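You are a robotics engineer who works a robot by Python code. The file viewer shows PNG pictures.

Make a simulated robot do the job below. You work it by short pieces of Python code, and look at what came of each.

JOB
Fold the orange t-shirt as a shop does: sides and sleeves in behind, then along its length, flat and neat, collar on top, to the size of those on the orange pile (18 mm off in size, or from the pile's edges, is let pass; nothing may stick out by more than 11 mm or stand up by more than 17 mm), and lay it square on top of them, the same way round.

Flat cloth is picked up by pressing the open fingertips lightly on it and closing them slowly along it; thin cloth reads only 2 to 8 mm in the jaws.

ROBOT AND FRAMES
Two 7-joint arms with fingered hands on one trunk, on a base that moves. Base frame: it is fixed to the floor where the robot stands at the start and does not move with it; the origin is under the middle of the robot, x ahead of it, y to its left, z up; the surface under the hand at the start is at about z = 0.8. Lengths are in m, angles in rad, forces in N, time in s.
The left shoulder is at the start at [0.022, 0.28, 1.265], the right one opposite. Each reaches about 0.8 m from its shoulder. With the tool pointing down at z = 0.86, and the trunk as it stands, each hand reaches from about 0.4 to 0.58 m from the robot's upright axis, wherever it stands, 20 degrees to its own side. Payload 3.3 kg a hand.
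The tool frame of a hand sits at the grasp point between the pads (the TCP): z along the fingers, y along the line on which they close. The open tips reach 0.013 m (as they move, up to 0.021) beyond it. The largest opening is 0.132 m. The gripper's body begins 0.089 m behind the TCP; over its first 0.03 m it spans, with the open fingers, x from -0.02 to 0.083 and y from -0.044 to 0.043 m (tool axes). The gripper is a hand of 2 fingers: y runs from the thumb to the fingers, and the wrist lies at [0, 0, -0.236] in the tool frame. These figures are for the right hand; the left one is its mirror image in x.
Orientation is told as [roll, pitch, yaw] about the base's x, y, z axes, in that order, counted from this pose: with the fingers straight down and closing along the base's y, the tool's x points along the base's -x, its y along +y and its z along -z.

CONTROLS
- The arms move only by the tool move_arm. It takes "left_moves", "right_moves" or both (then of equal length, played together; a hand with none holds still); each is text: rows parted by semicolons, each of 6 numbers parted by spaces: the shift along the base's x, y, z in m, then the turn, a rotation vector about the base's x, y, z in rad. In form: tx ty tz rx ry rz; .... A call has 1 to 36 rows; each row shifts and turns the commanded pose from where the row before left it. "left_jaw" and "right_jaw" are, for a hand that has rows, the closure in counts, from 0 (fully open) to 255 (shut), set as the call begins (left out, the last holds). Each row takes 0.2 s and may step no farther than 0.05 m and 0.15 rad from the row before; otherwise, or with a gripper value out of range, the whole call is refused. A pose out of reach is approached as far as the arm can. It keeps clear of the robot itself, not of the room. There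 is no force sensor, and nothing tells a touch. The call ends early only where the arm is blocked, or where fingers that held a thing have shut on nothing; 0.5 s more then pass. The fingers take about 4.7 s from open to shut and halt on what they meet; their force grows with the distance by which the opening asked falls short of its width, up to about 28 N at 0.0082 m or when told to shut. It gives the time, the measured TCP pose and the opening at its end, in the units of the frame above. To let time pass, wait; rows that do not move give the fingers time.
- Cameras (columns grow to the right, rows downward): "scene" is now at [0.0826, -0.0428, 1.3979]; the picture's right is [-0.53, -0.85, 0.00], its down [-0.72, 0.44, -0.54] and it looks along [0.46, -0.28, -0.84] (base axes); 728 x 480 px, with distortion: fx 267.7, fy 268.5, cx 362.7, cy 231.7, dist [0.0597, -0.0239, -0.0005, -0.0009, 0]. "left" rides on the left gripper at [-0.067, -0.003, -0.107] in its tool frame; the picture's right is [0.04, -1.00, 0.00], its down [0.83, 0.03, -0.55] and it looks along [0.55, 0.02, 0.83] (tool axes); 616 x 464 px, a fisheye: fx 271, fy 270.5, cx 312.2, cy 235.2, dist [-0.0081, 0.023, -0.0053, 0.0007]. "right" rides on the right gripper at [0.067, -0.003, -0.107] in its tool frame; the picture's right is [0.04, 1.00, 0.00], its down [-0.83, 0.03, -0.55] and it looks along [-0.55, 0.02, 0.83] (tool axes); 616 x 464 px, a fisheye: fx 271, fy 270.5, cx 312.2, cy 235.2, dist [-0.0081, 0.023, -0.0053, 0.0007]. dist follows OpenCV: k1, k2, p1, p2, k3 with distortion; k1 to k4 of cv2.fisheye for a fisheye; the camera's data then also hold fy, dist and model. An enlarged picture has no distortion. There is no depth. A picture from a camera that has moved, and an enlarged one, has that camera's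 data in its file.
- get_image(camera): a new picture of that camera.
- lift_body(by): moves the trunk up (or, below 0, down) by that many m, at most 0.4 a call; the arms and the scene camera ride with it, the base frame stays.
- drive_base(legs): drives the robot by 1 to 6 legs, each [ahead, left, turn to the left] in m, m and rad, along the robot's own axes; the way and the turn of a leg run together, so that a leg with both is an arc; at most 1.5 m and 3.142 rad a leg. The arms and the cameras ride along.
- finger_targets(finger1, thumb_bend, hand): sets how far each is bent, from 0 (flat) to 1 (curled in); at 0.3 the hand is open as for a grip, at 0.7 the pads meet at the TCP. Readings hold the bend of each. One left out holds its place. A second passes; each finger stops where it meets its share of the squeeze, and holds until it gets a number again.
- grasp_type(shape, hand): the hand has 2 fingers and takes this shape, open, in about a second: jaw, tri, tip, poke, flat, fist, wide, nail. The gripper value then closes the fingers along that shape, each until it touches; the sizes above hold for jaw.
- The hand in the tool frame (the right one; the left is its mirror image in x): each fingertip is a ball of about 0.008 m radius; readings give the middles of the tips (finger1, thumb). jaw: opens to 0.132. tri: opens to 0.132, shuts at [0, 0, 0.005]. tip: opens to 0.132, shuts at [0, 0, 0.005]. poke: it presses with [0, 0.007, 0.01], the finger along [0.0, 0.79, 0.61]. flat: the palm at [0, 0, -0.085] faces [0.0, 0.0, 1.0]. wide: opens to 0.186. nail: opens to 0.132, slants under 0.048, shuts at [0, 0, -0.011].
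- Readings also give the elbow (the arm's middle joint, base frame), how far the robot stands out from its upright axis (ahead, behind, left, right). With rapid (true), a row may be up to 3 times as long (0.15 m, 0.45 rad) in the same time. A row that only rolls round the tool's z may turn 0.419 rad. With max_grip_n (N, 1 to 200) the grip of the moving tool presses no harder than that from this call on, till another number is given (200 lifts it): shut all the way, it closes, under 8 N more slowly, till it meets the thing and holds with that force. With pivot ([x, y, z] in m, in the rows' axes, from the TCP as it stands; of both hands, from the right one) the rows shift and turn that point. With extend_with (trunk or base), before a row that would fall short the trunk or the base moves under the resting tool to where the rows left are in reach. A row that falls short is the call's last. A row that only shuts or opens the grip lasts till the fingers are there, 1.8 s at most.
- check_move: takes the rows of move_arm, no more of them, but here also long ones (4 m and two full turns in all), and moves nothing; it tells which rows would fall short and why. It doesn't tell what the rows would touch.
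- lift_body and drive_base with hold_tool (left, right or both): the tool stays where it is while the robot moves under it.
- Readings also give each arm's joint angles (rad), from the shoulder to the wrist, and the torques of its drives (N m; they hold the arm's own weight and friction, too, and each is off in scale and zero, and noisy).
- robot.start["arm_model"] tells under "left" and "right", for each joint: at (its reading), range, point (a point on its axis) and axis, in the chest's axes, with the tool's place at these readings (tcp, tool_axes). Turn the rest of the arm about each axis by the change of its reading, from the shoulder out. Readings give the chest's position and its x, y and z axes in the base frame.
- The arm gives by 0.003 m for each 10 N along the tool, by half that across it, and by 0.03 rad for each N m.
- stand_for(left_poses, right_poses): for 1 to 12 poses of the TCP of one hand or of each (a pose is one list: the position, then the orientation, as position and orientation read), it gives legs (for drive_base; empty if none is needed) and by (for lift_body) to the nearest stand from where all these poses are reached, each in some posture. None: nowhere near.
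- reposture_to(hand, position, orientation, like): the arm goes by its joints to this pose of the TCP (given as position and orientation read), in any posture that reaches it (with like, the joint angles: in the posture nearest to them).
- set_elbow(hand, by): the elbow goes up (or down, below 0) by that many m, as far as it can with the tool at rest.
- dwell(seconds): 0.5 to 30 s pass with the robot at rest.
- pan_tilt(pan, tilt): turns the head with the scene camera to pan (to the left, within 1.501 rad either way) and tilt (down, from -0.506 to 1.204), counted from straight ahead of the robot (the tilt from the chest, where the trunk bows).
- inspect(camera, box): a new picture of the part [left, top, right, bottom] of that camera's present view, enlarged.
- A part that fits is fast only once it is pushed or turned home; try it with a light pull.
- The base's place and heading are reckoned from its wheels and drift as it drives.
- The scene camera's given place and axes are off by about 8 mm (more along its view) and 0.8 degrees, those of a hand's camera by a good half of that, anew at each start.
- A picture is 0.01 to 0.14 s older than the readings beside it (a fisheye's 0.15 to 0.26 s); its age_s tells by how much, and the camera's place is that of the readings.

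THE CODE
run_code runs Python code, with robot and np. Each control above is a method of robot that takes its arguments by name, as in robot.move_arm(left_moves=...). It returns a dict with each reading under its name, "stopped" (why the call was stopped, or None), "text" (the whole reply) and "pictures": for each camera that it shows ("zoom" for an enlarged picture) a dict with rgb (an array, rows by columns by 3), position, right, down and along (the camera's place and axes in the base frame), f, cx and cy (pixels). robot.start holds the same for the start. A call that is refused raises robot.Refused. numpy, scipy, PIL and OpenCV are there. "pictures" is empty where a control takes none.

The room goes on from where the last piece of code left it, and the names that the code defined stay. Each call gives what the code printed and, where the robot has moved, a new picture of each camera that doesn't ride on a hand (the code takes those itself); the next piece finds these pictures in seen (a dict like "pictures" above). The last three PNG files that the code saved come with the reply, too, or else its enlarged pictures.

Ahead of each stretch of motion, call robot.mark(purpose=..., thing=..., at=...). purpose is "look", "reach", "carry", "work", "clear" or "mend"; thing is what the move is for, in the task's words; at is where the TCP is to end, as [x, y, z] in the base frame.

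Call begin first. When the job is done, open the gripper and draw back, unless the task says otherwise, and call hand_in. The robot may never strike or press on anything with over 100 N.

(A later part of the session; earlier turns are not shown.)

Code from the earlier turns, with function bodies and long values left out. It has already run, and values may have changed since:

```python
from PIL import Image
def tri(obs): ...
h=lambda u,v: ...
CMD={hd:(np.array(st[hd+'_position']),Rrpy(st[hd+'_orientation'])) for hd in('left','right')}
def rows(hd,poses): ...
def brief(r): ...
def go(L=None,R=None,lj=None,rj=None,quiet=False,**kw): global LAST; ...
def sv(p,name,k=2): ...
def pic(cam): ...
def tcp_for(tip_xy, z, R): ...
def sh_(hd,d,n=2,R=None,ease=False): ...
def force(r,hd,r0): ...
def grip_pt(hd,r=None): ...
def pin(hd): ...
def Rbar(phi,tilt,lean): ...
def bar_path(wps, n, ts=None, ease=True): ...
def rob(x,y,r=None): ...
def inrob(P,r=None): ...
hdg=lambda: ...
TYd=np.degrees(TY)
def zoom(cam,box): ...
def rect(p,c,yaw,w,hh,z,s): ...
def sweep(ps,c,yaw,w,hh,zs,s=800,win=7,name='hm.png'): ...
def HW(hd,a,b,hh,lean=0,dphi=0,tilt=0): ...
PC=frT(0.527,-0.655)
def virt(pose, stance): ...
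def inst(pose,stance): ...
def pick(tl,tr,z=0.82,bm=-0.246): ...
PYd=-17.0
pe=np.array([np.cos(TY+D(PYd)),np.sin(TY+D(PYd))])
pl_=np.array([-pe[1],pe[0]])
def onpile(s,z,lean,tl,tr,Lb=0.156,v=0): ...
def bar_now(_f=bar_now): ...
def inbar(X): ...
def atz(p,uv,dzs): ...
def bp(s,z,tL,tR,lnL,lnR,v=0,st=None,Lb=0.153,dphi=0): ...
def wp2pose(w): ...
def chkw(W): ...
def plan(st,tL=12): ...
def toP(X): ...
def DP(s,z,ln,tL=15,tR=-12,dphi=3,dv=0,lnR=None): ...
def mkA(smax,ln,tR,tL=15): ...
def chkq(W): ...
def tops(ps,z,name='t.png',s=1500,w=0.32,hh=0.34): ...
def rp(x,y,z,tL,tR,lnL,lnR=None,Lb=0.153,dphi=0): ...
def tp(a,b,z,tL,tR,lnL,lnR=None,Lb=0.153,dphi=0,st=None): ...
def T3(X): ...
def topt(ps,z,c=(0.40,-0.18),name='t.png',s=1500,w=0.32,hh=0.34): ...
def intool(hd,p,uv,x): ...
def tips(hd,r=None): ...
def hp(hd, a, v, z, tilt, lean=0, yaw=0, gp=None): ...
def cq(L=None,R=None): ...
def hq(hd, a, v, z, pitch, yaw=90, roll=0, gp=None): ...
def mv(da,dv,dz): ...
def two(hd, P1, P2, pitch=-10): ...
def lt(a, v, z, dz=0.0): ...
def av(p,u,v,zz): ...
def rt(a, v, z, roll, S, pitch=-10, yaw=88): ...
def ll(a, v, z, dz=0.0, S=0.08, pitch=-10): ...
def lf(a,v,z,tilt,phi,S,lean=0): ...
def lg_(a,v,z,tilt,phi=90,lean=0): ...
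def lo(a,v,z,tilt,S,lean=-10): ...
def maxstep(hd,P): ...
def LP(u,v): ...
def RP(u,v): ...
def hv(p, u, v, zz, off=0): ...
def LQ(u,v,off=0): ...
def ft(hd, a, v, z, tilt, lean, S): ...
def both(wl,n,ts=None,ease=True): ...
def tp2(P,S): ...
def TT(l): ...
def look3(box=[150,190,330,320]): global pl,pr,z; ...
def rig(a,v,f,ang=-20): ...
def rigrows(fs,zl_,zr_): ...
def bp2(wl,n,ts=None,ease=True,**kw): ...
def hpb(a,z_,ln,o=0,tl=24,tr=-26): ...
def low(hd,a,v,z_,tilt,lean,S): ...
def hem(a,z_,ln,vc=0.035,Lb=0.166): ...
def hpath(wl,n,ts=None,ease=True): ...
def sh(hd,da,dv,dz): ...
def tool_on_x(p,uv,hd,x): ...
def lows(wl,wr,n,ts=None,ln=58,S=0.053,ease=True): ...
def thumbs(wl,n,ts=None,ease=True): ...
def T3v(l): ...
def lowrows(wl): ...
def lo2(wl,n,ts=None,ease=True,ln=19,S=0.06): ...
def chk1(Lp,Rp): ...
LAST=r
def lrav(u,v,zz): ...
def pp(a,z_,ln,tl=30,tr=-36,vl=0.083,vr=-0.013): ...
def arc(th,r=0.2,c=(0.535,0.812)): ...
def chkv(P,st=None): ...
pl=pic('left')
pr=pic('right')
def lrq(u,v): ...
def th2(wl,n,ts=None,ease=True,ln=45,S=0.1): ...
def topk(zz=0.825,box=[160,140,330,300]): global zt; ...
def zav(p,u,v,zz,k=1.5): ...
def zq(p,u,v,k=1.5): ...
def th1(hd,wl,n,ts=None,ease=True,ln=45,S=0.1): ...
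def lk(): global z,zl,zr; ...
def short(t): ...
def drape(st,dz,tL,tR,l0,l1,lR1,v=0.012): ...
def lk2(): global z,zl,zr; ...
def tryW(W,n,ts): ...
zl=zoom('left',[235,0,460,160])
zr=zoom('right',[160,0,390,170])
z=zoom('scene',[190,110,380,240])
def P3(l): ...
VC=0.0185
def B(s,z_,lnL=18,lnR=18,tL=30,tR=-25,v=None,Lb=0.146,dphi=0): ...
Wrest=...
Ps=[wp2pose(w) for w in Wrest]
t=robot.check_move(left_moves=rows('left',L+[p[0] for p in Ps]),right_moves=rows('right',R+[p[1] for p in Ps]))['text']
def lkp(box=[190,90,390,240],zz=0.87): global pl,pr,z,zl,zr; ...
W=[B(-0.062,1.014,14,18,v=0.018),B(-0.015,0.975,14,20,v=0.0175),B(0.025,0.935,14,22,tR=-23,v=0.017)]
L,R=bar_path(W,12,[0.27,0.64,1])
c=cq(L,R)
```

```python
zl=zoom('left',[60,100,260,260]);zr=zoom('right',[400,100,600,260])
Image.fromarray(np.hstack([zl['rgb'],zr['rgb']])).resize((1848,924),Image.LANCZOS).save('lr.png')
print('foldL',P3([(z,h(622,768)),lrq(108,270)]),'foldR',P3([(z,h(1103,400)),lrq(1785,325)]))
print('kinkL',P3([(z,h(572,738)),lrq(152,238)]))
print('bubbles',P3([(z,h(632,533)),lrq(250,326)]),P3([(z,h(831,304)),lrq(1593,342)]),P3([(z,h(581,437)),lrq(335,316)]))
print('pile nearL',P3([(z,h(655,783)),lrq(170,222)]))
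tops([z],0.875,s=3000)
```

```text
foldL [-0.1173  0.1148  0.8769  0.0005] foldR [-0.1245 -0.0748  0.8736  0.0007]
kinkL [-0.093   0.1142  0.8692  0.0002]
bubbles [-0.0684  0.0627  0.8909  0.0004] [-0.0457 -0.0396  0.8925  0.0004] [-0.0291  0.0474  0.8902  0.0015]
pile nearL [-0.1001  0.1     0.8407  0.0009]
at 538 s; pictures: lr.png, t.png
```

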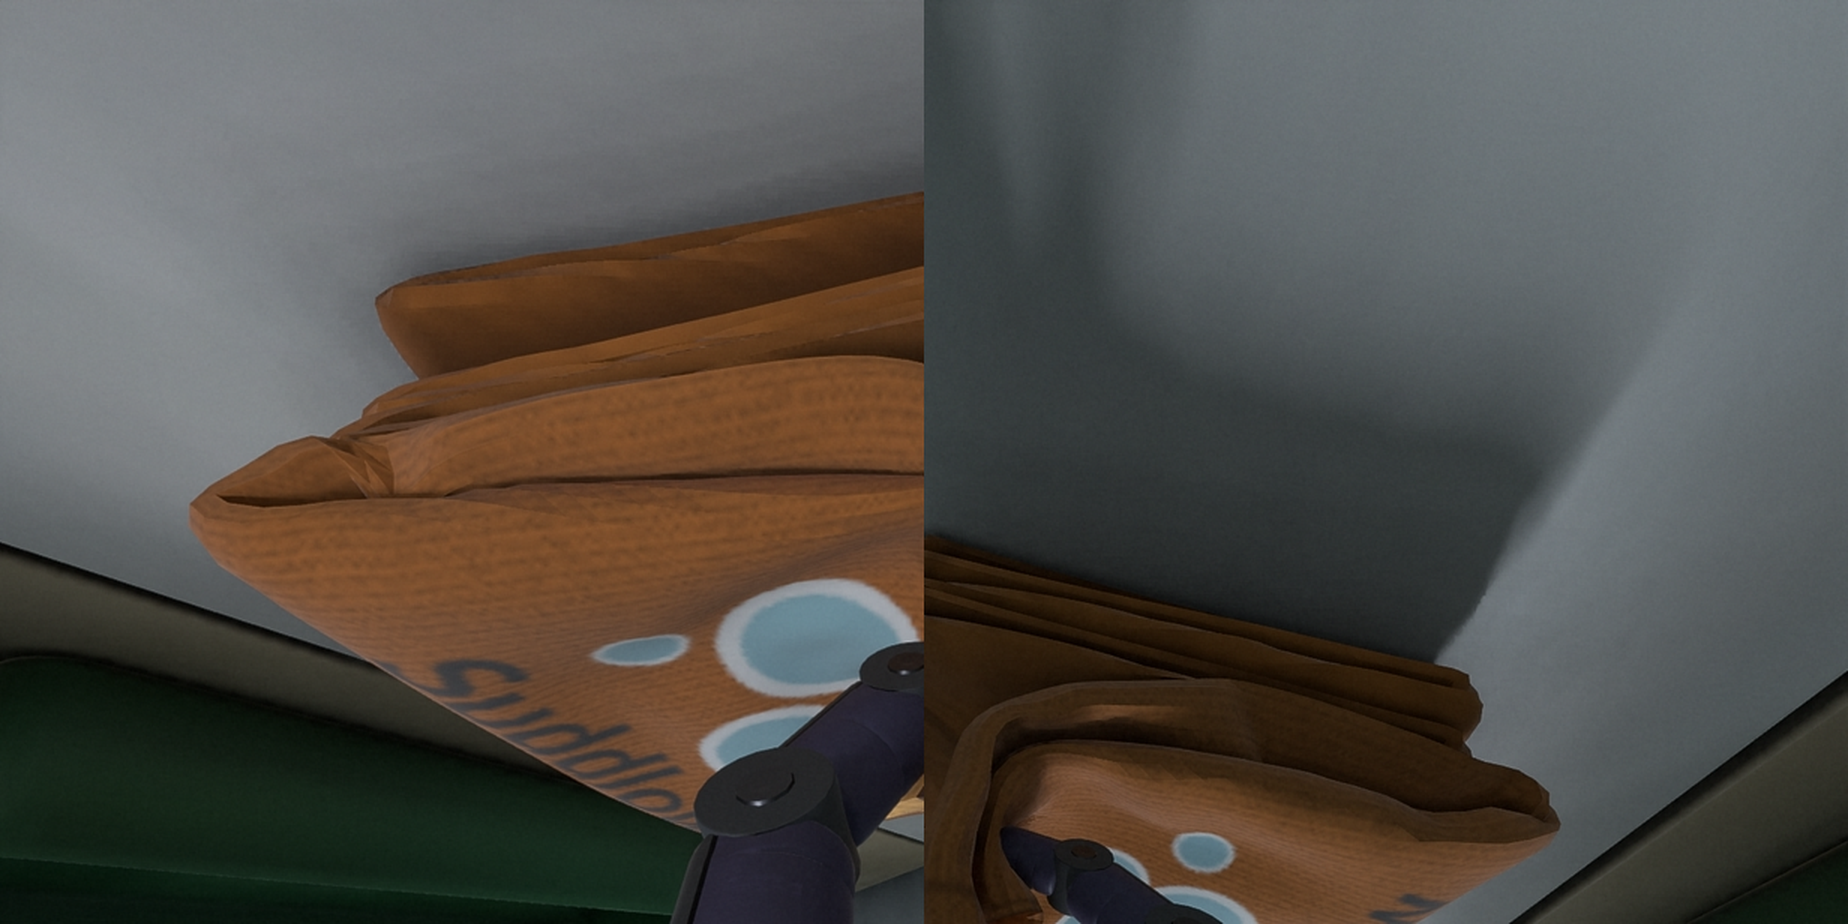

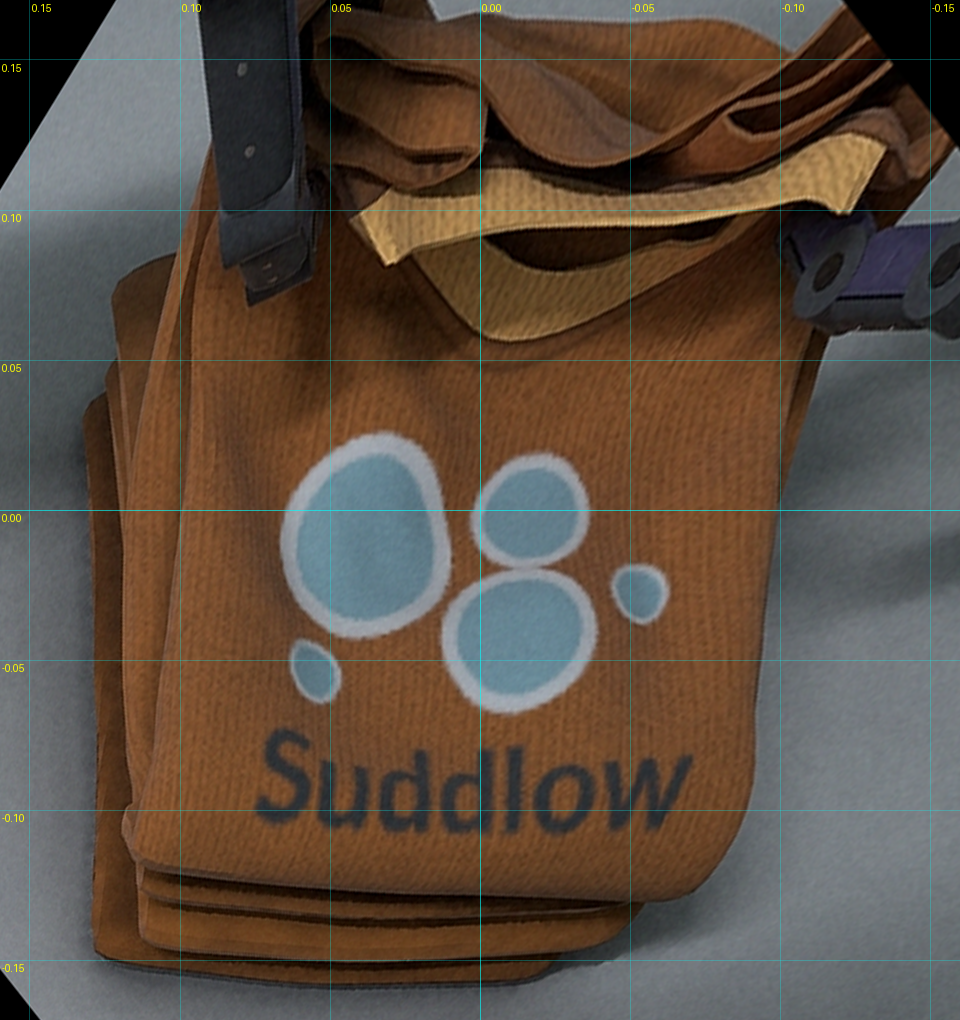

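```python
v_=0.0165
W=[B(-0.02,0.977,14,20,v=v_),B(-0.075,1.022,14,18,v=v_),B(-0.128,1.053,15,17,v=v_),B(-0.156,1.061,15,17,v=v_)]
L,R=bar_path(W,13,[0.27,0.57,0.83,1])
c=cq(L,R);print(c)
if 'every row' in c:
    robot.mark(purpose='mend',thing='folded orange t-shirt on the orange pile',at=[float(x) for x in wp2pose(B(0.027,0.895,14,24))[1][0]])
    go(L,R,quiet=True)
    W=[B(-0.155,1.041,15,17,v=v_),B(-0.132,1.033,15,17,v=v_),B(-0.102,1.023,14,17,v=v_),B(-0.07,1.003,14,18,v=v_),B(-0.03,0.97,14,19,v=v_)]
    L,R=bar_path(W,14,[0.17,0.33,0.52,0.74,1])
    c=cq(L,R);print(c)
    if 'every row' in c:
        go(L,R,quiet=True);lkp()
```

```text
every row is in reach
every row is in reach
left [array([-0.0378,  0.0899,  0.9672]), array([-0.02  ,  0.0914,  0.9742])] 0.0016
right [array([-0.0384, -0.0559,  0.9681]), array([-0.0206, -0.0556,  0.9726])] 0.012
at 544 s; pictures: scene, lr.png, z.png, t.png
```

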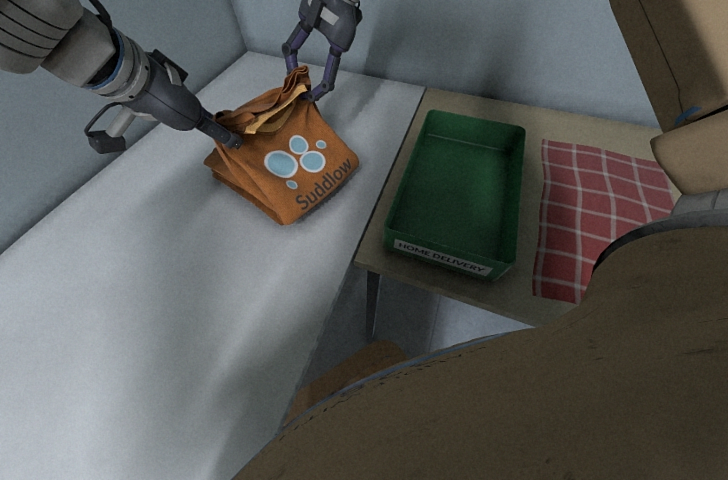

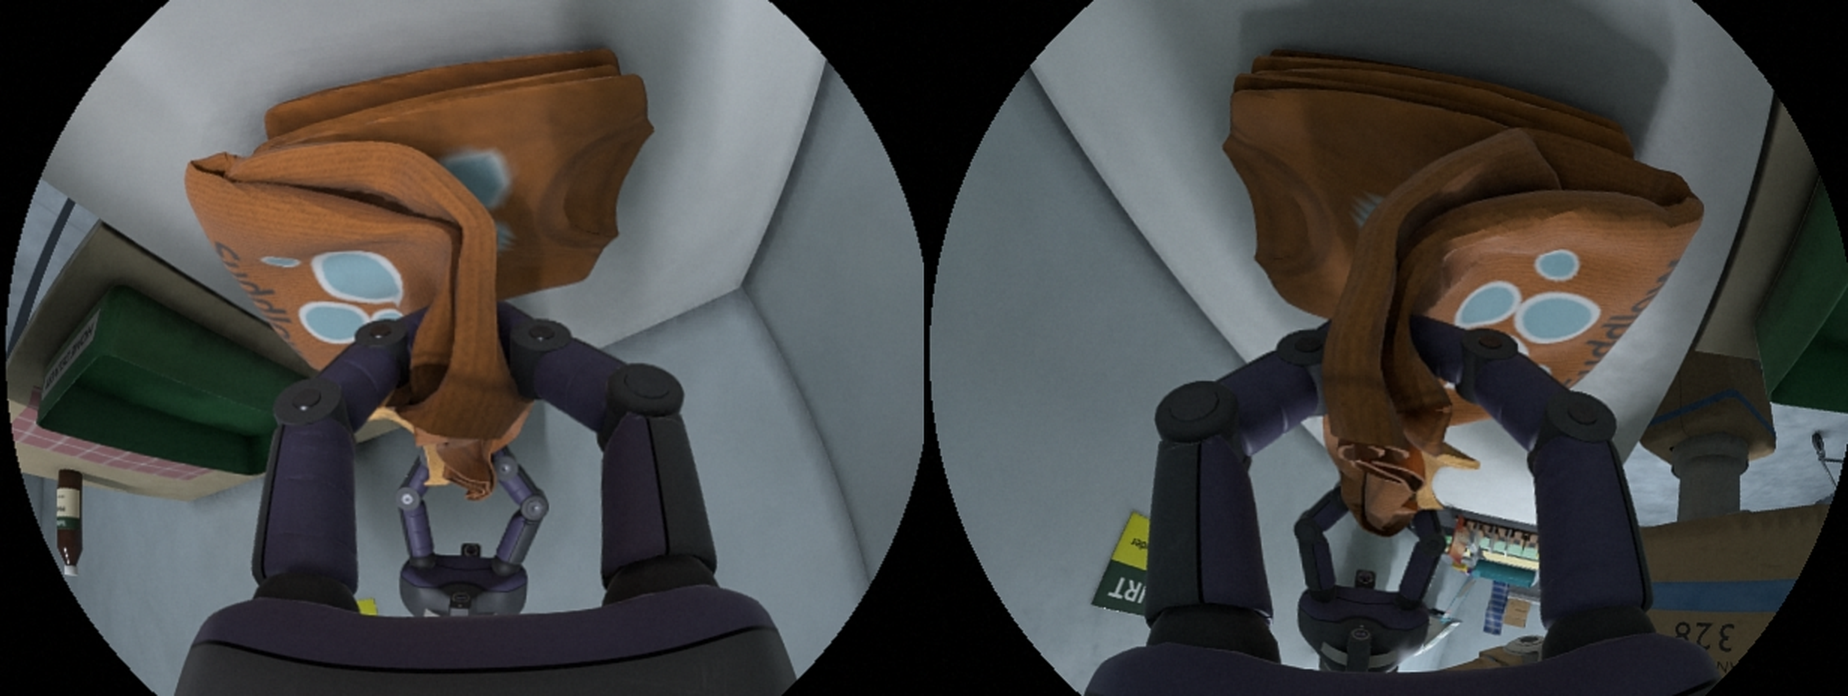

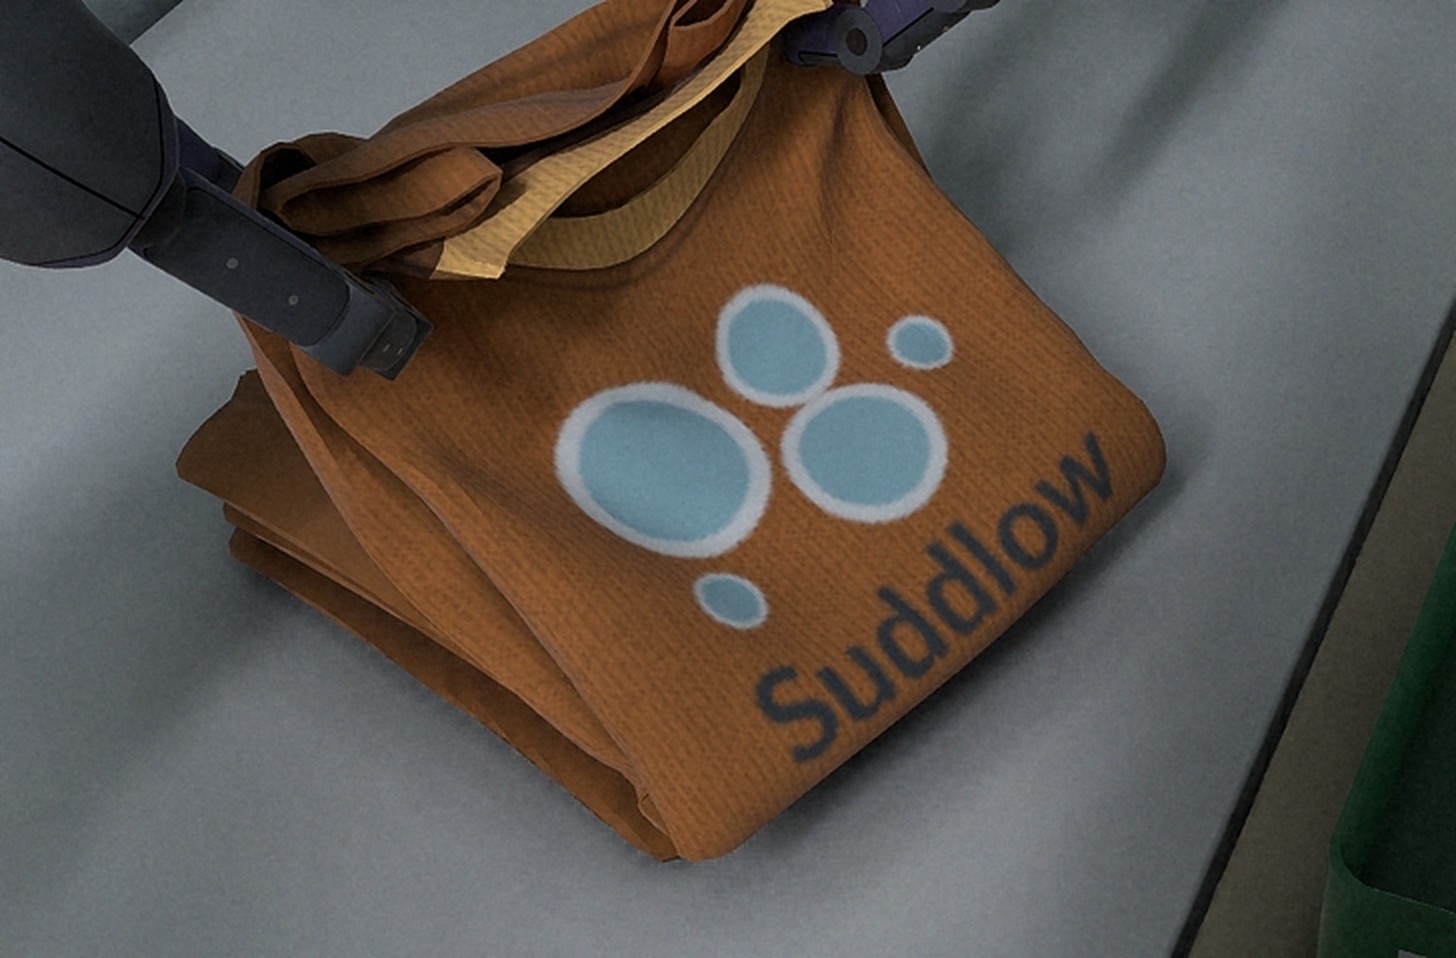

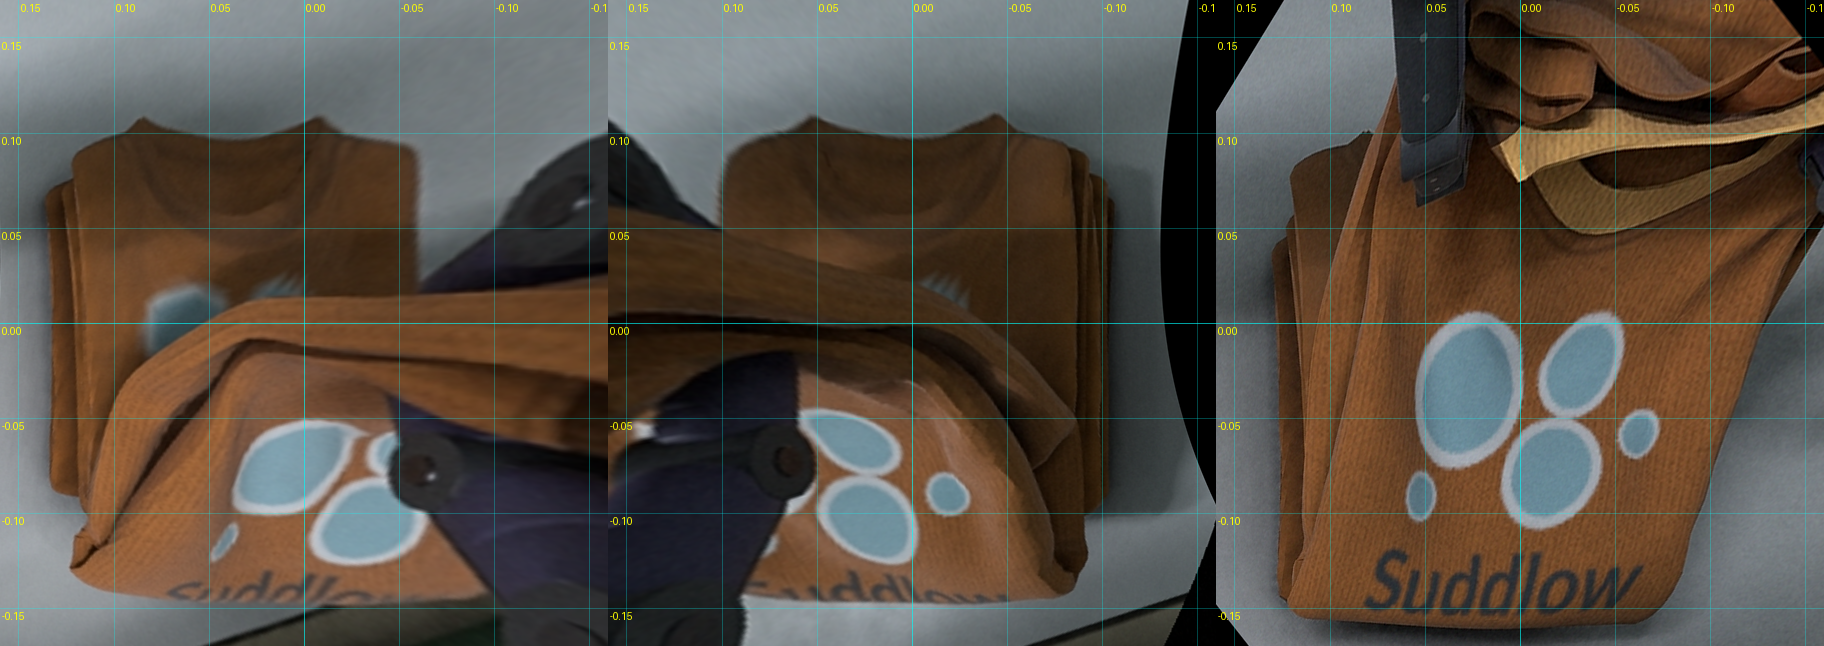

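```python
W=[B(-0.008,0.948,14,20,v=v_),B(0.01,0.925,14,21,tR=-23,v=v_)]
L,R=bar_path(W,6)
c=cq(L,R);print(c)
if 'every row' in c:
    robot.mark(purpose='carry',thing='folded orange t-shirt on the orange pile',at=[float(x) for x in wp2pose(B(0.027,0.895,14,24))[1][0]])
    go(L,R,quiet=True);lkp()
```

```text
every row is in reach
left [array([0.0019, 0.0898, 0.9225]), array([0.0197, 0.0913, 0.9295])] 0.0016
right [array([ 0.0022, -0.0561,  0.9238]), array([ 0.0199, -0.0559,  0.9288])] 0.012
at 546 s; pictures: scene, lr.png, z.png, t.png
```

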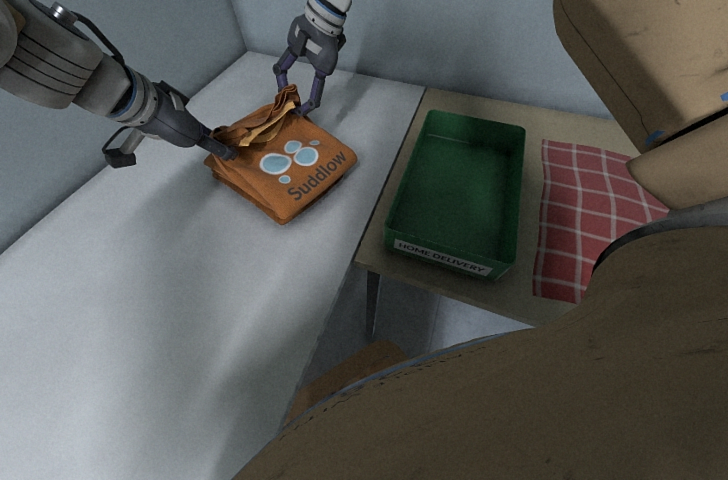

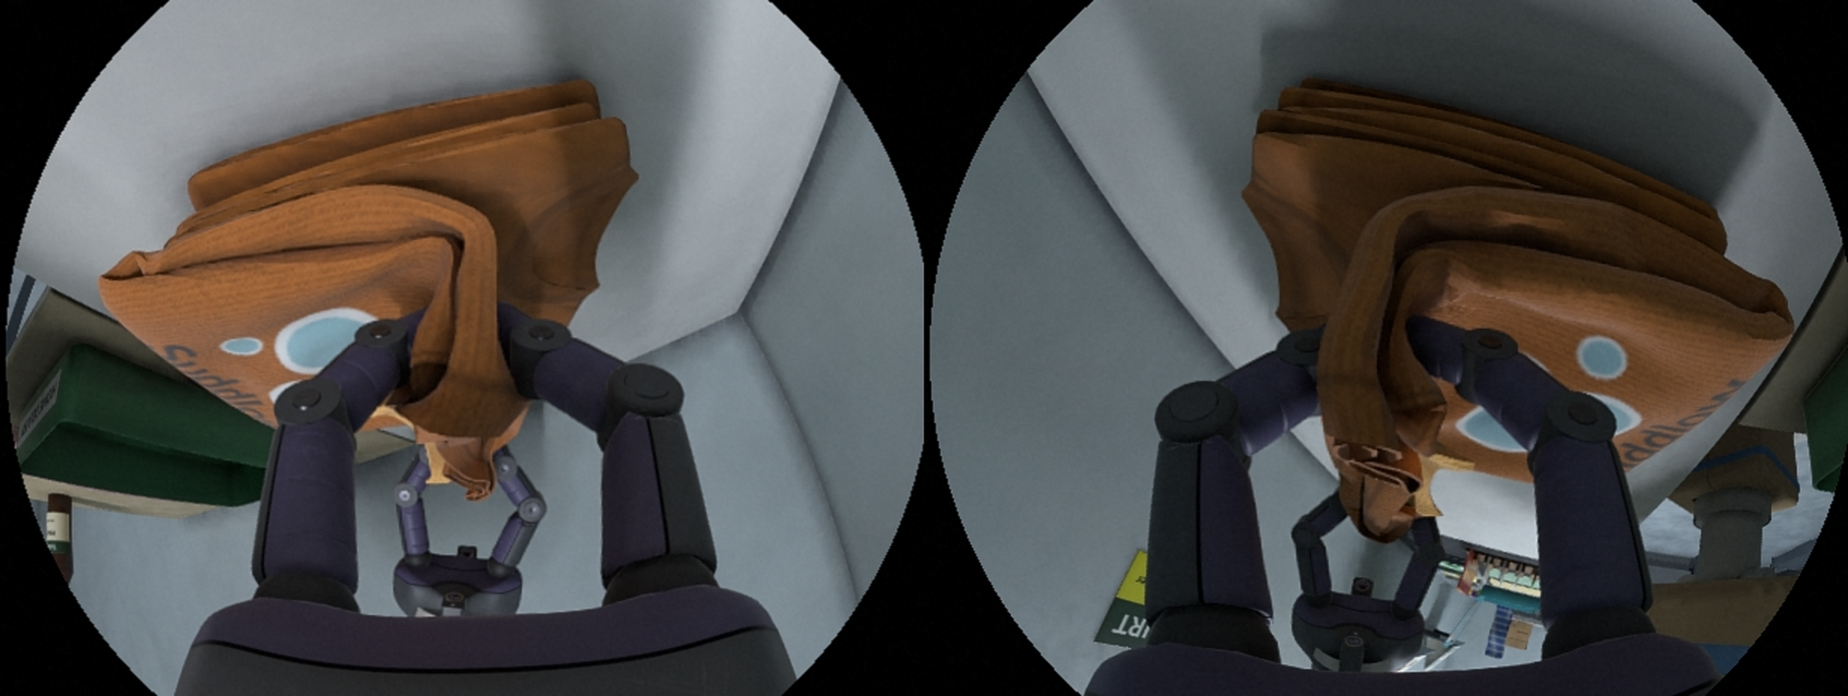

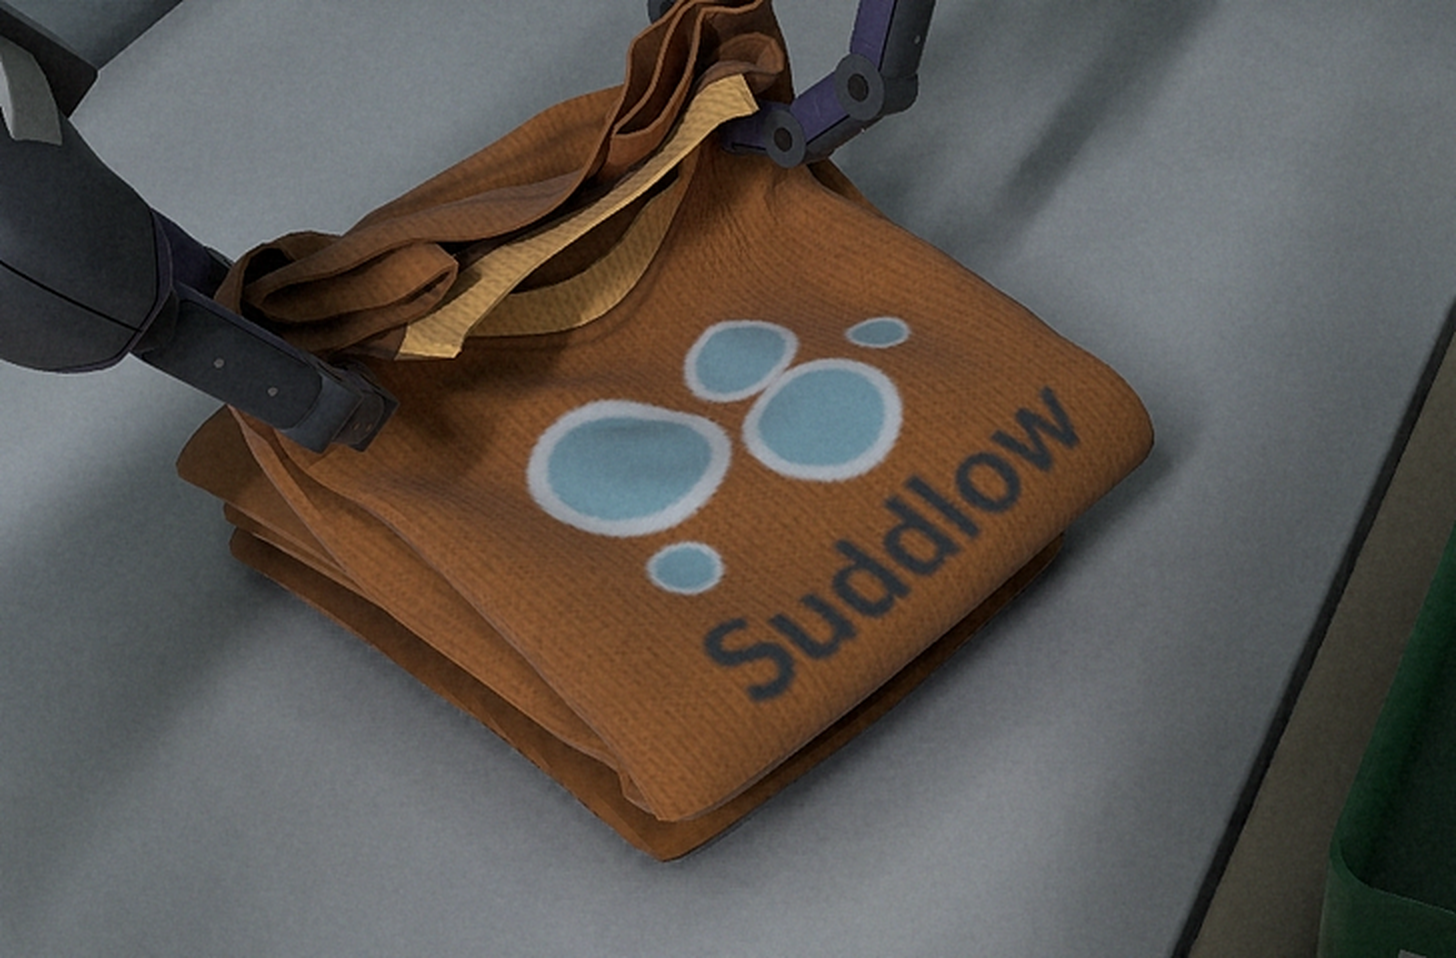

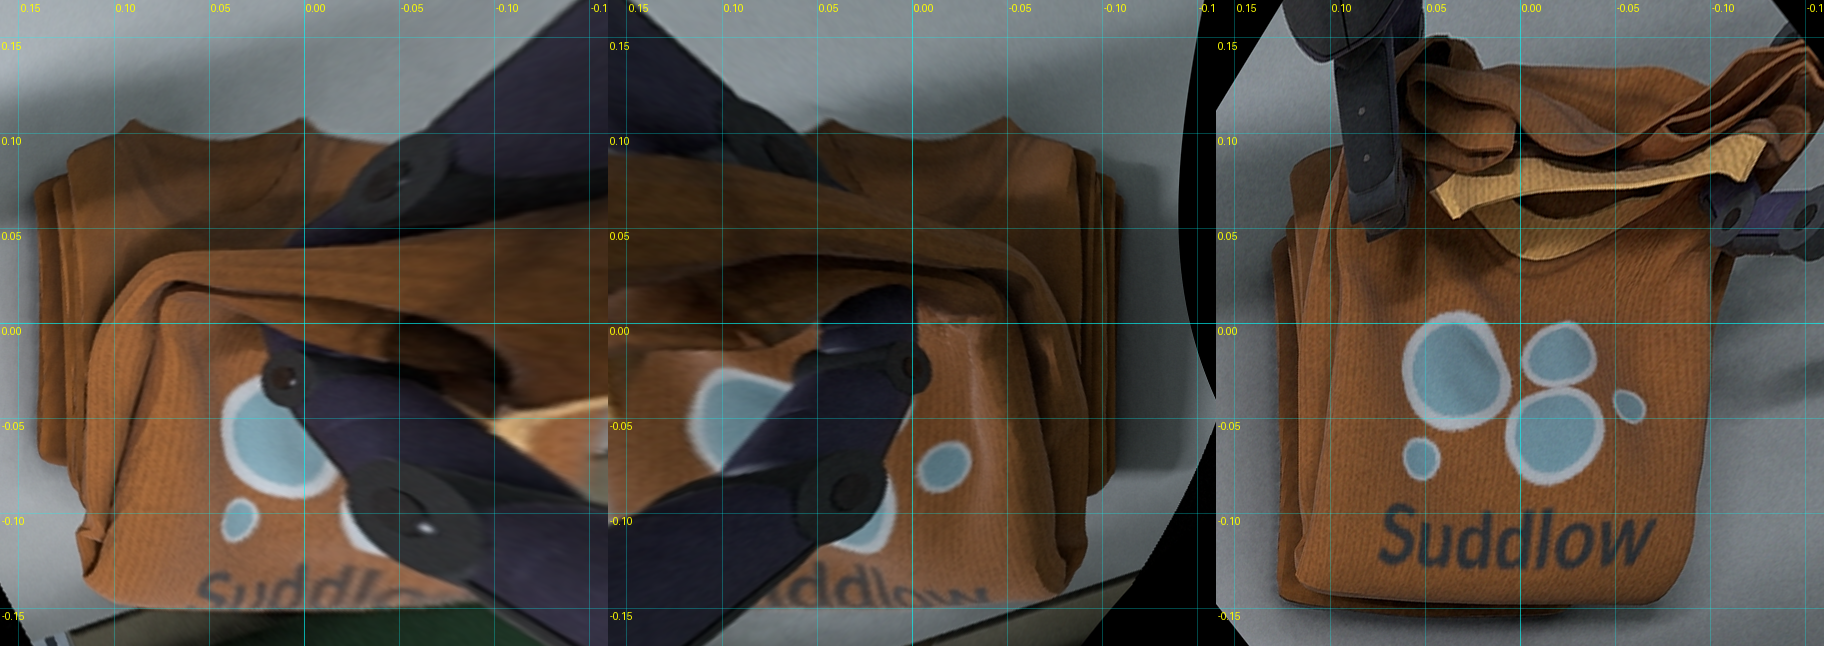

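```python
W=[B(0.023,0.909,14,21,tR=-23,v=v_),B(0.031,0.897,14,21,tR=-23,v=v_)]
L,R=bar_path(W,5)
c=cq(L,R);print(c)
def pn(hd,s,v,z_,tilt,lean,S):
    R_=Rbar(TYd+PYd-90,tilt,lean);return (np.r_[PC+s*pe+v*pl_,z_]-R_@np.array([0,S/2,0.005]),R_)
if 'every row' in c:
    r0=LAST
    go(L,R,quiet=True);lkp();print(force(LAST,'left',r0),force(LAST,'right',r0))
    for lnL,lnR,tR_ in ((22,30,-23),(26,34,-20),(30,38,-20)):
        Ls=[pn('left',0.022,0.089,0.885,30,lnL,0.06),pn('left',0.024,0.089,0.879,30,lnL,0.11),pn('left',0.068,0.089,0.879,30,lnL,0.11)]
        Rs=[pn('right',0.022,-0.056,0.885,tR_,lnR-4,0.06),pn('right',0.024,-0.056,0.879,tR_,lnR,0.11),pn('right',0.068,-0.056,0.879,tR_,lnR,0.11)]
        t=robot.check_move(left_moves=rows('left',Ls),right_moves=rows('right',Rs))['text']
        print(lnL,lnR,short(' | '.join(l[:260] for l in t.split('\n') if 'fingertips' not in l)))
```

```text
every row is in reach
left [array([0.0233, 0.0898, 0.8942]), array([0.0411, 0.0913, 0.9012])] 0.0016
right [array([ 0.0238, -0.0557,  0.8955]), array([ 0.0414, -0.0555,  0.9005])] 0.012
[ 0.9715 -0.3664 -0.5138] [ 0.9747  1.9829 -1.6929]
22 30 r r3 the arm is stretched 0.03/0.0
26 34 r r3 joint 3 at its end (1  0.008/0.0
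30 38 every row is in reach
at 548 s; pictures: scene, lr.png, z.png, t.png
```

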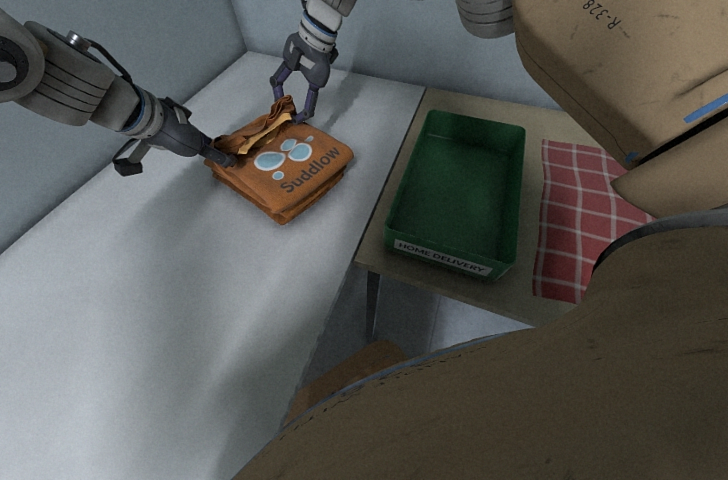

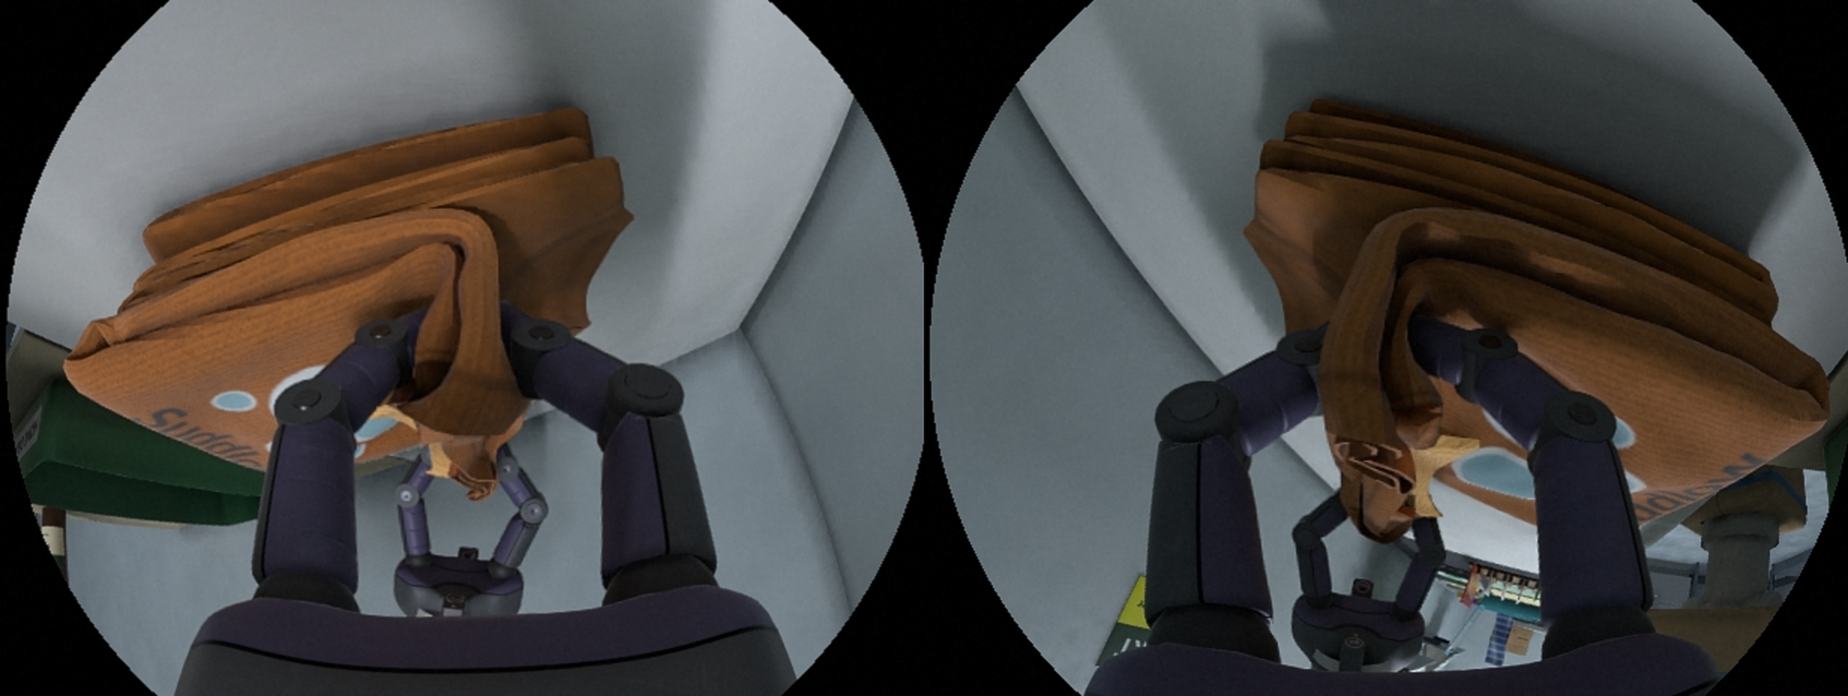

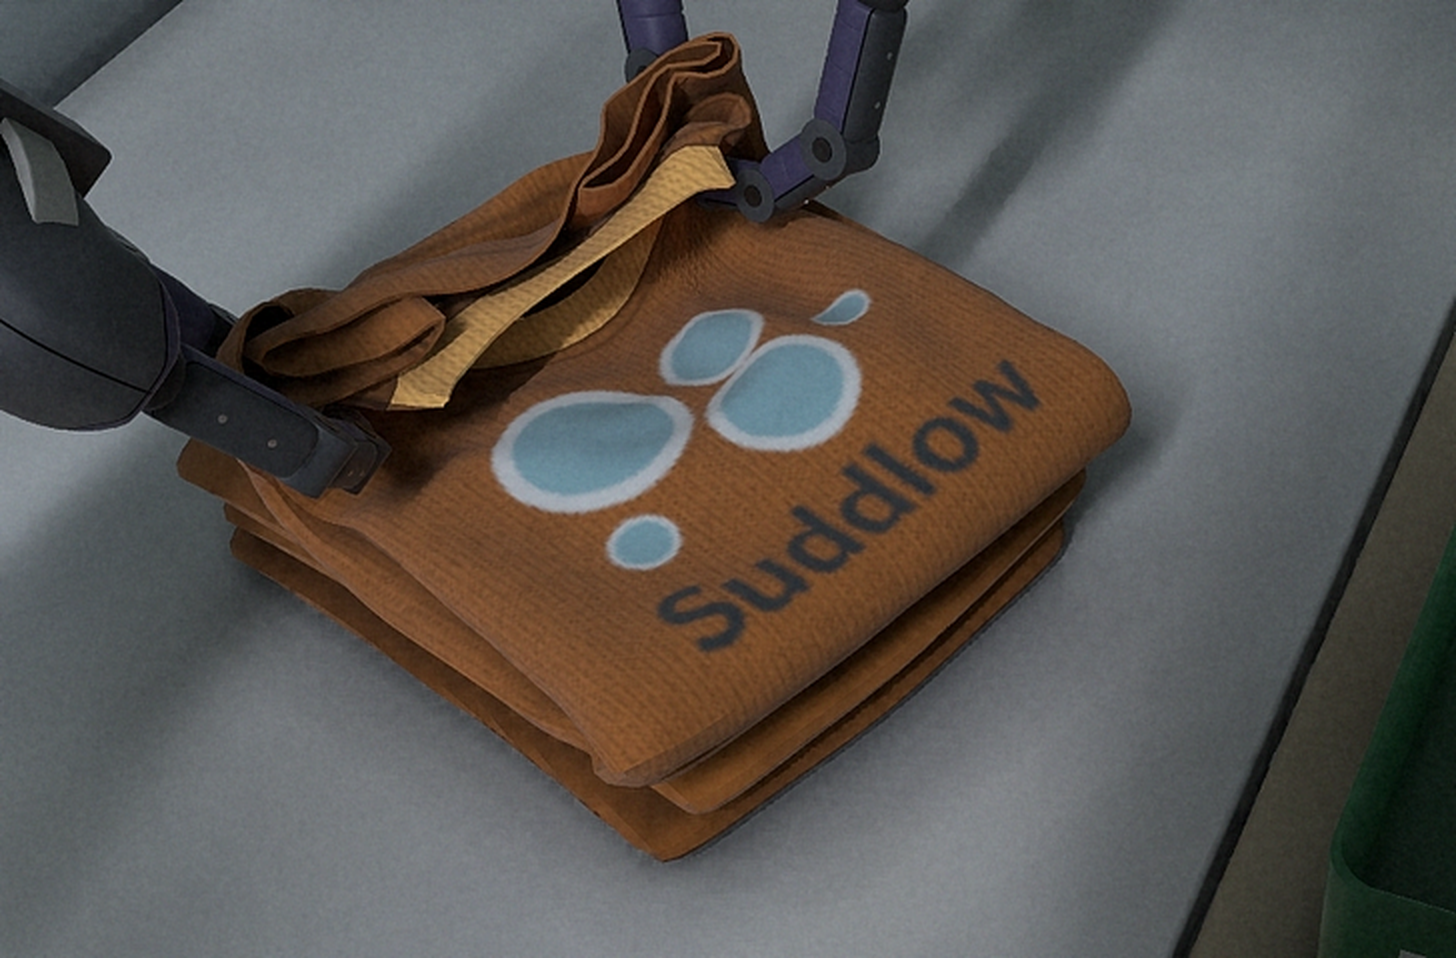

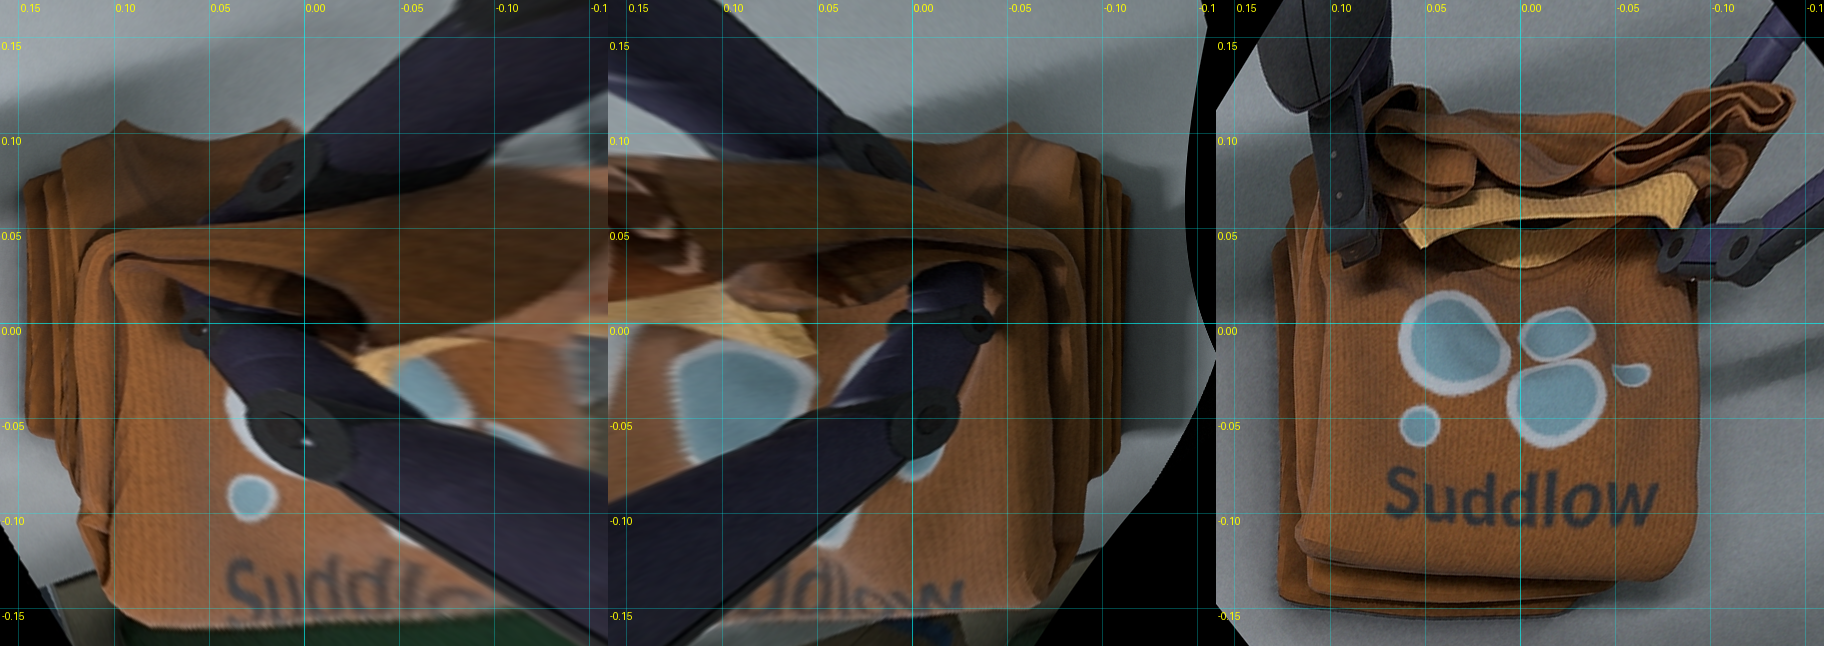

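```python
L=[];R=[]
for i in range(1,16):
    S_=min(0.017+0.0056*i,0.1);f=np.clip((i-4)/11,0,1);f=3*f*f-2*f**3
    zt_=np.interp(i,[0,4,9,15],[0.894,0.8895,0.885,0.882]);s_=np.interp(i,[0,15],[0.0235,0.027])
    L.append(pn('left',s_,0.0885,zt_,30,14+10*f,S_));R.append(pn('right',s_,-0.0555,zt_,-23+2*f,21+13*f,max(S_,0.024)))
c=cq(L,R);print(c,maxstep('left',L),maxstep('right',R))
if 'every row' in c:
    robot.mark(purpose='carry',thing='collar end of the orange t-shirt on the pile',at=[float(x) for x in R[-1][0]])
    go(L,R,lj=95,rj=95,quiet=True);lkp(zz=0.875);print(force(LAST,'left',r0),force(LAST,'right',r0))
```

```text
every row is in reach [0.004 0.024] [0.008 0.031]
left [array([0.0281, 0.0889, 0.8823]), array([0.1188, 0.0891, 0.9231])] 0.0828
right [array([ 0.0273, -0.054 ,  0.8832]), array([ 0.1094, -0.0545,  0.9382])] 0.0824
[ 1.7162 -1.1985 -1.6325] [-0.0667 -0.1114 -0.3619]
at 551 s; pictures: scene, lr.png, z.png, t.png
```

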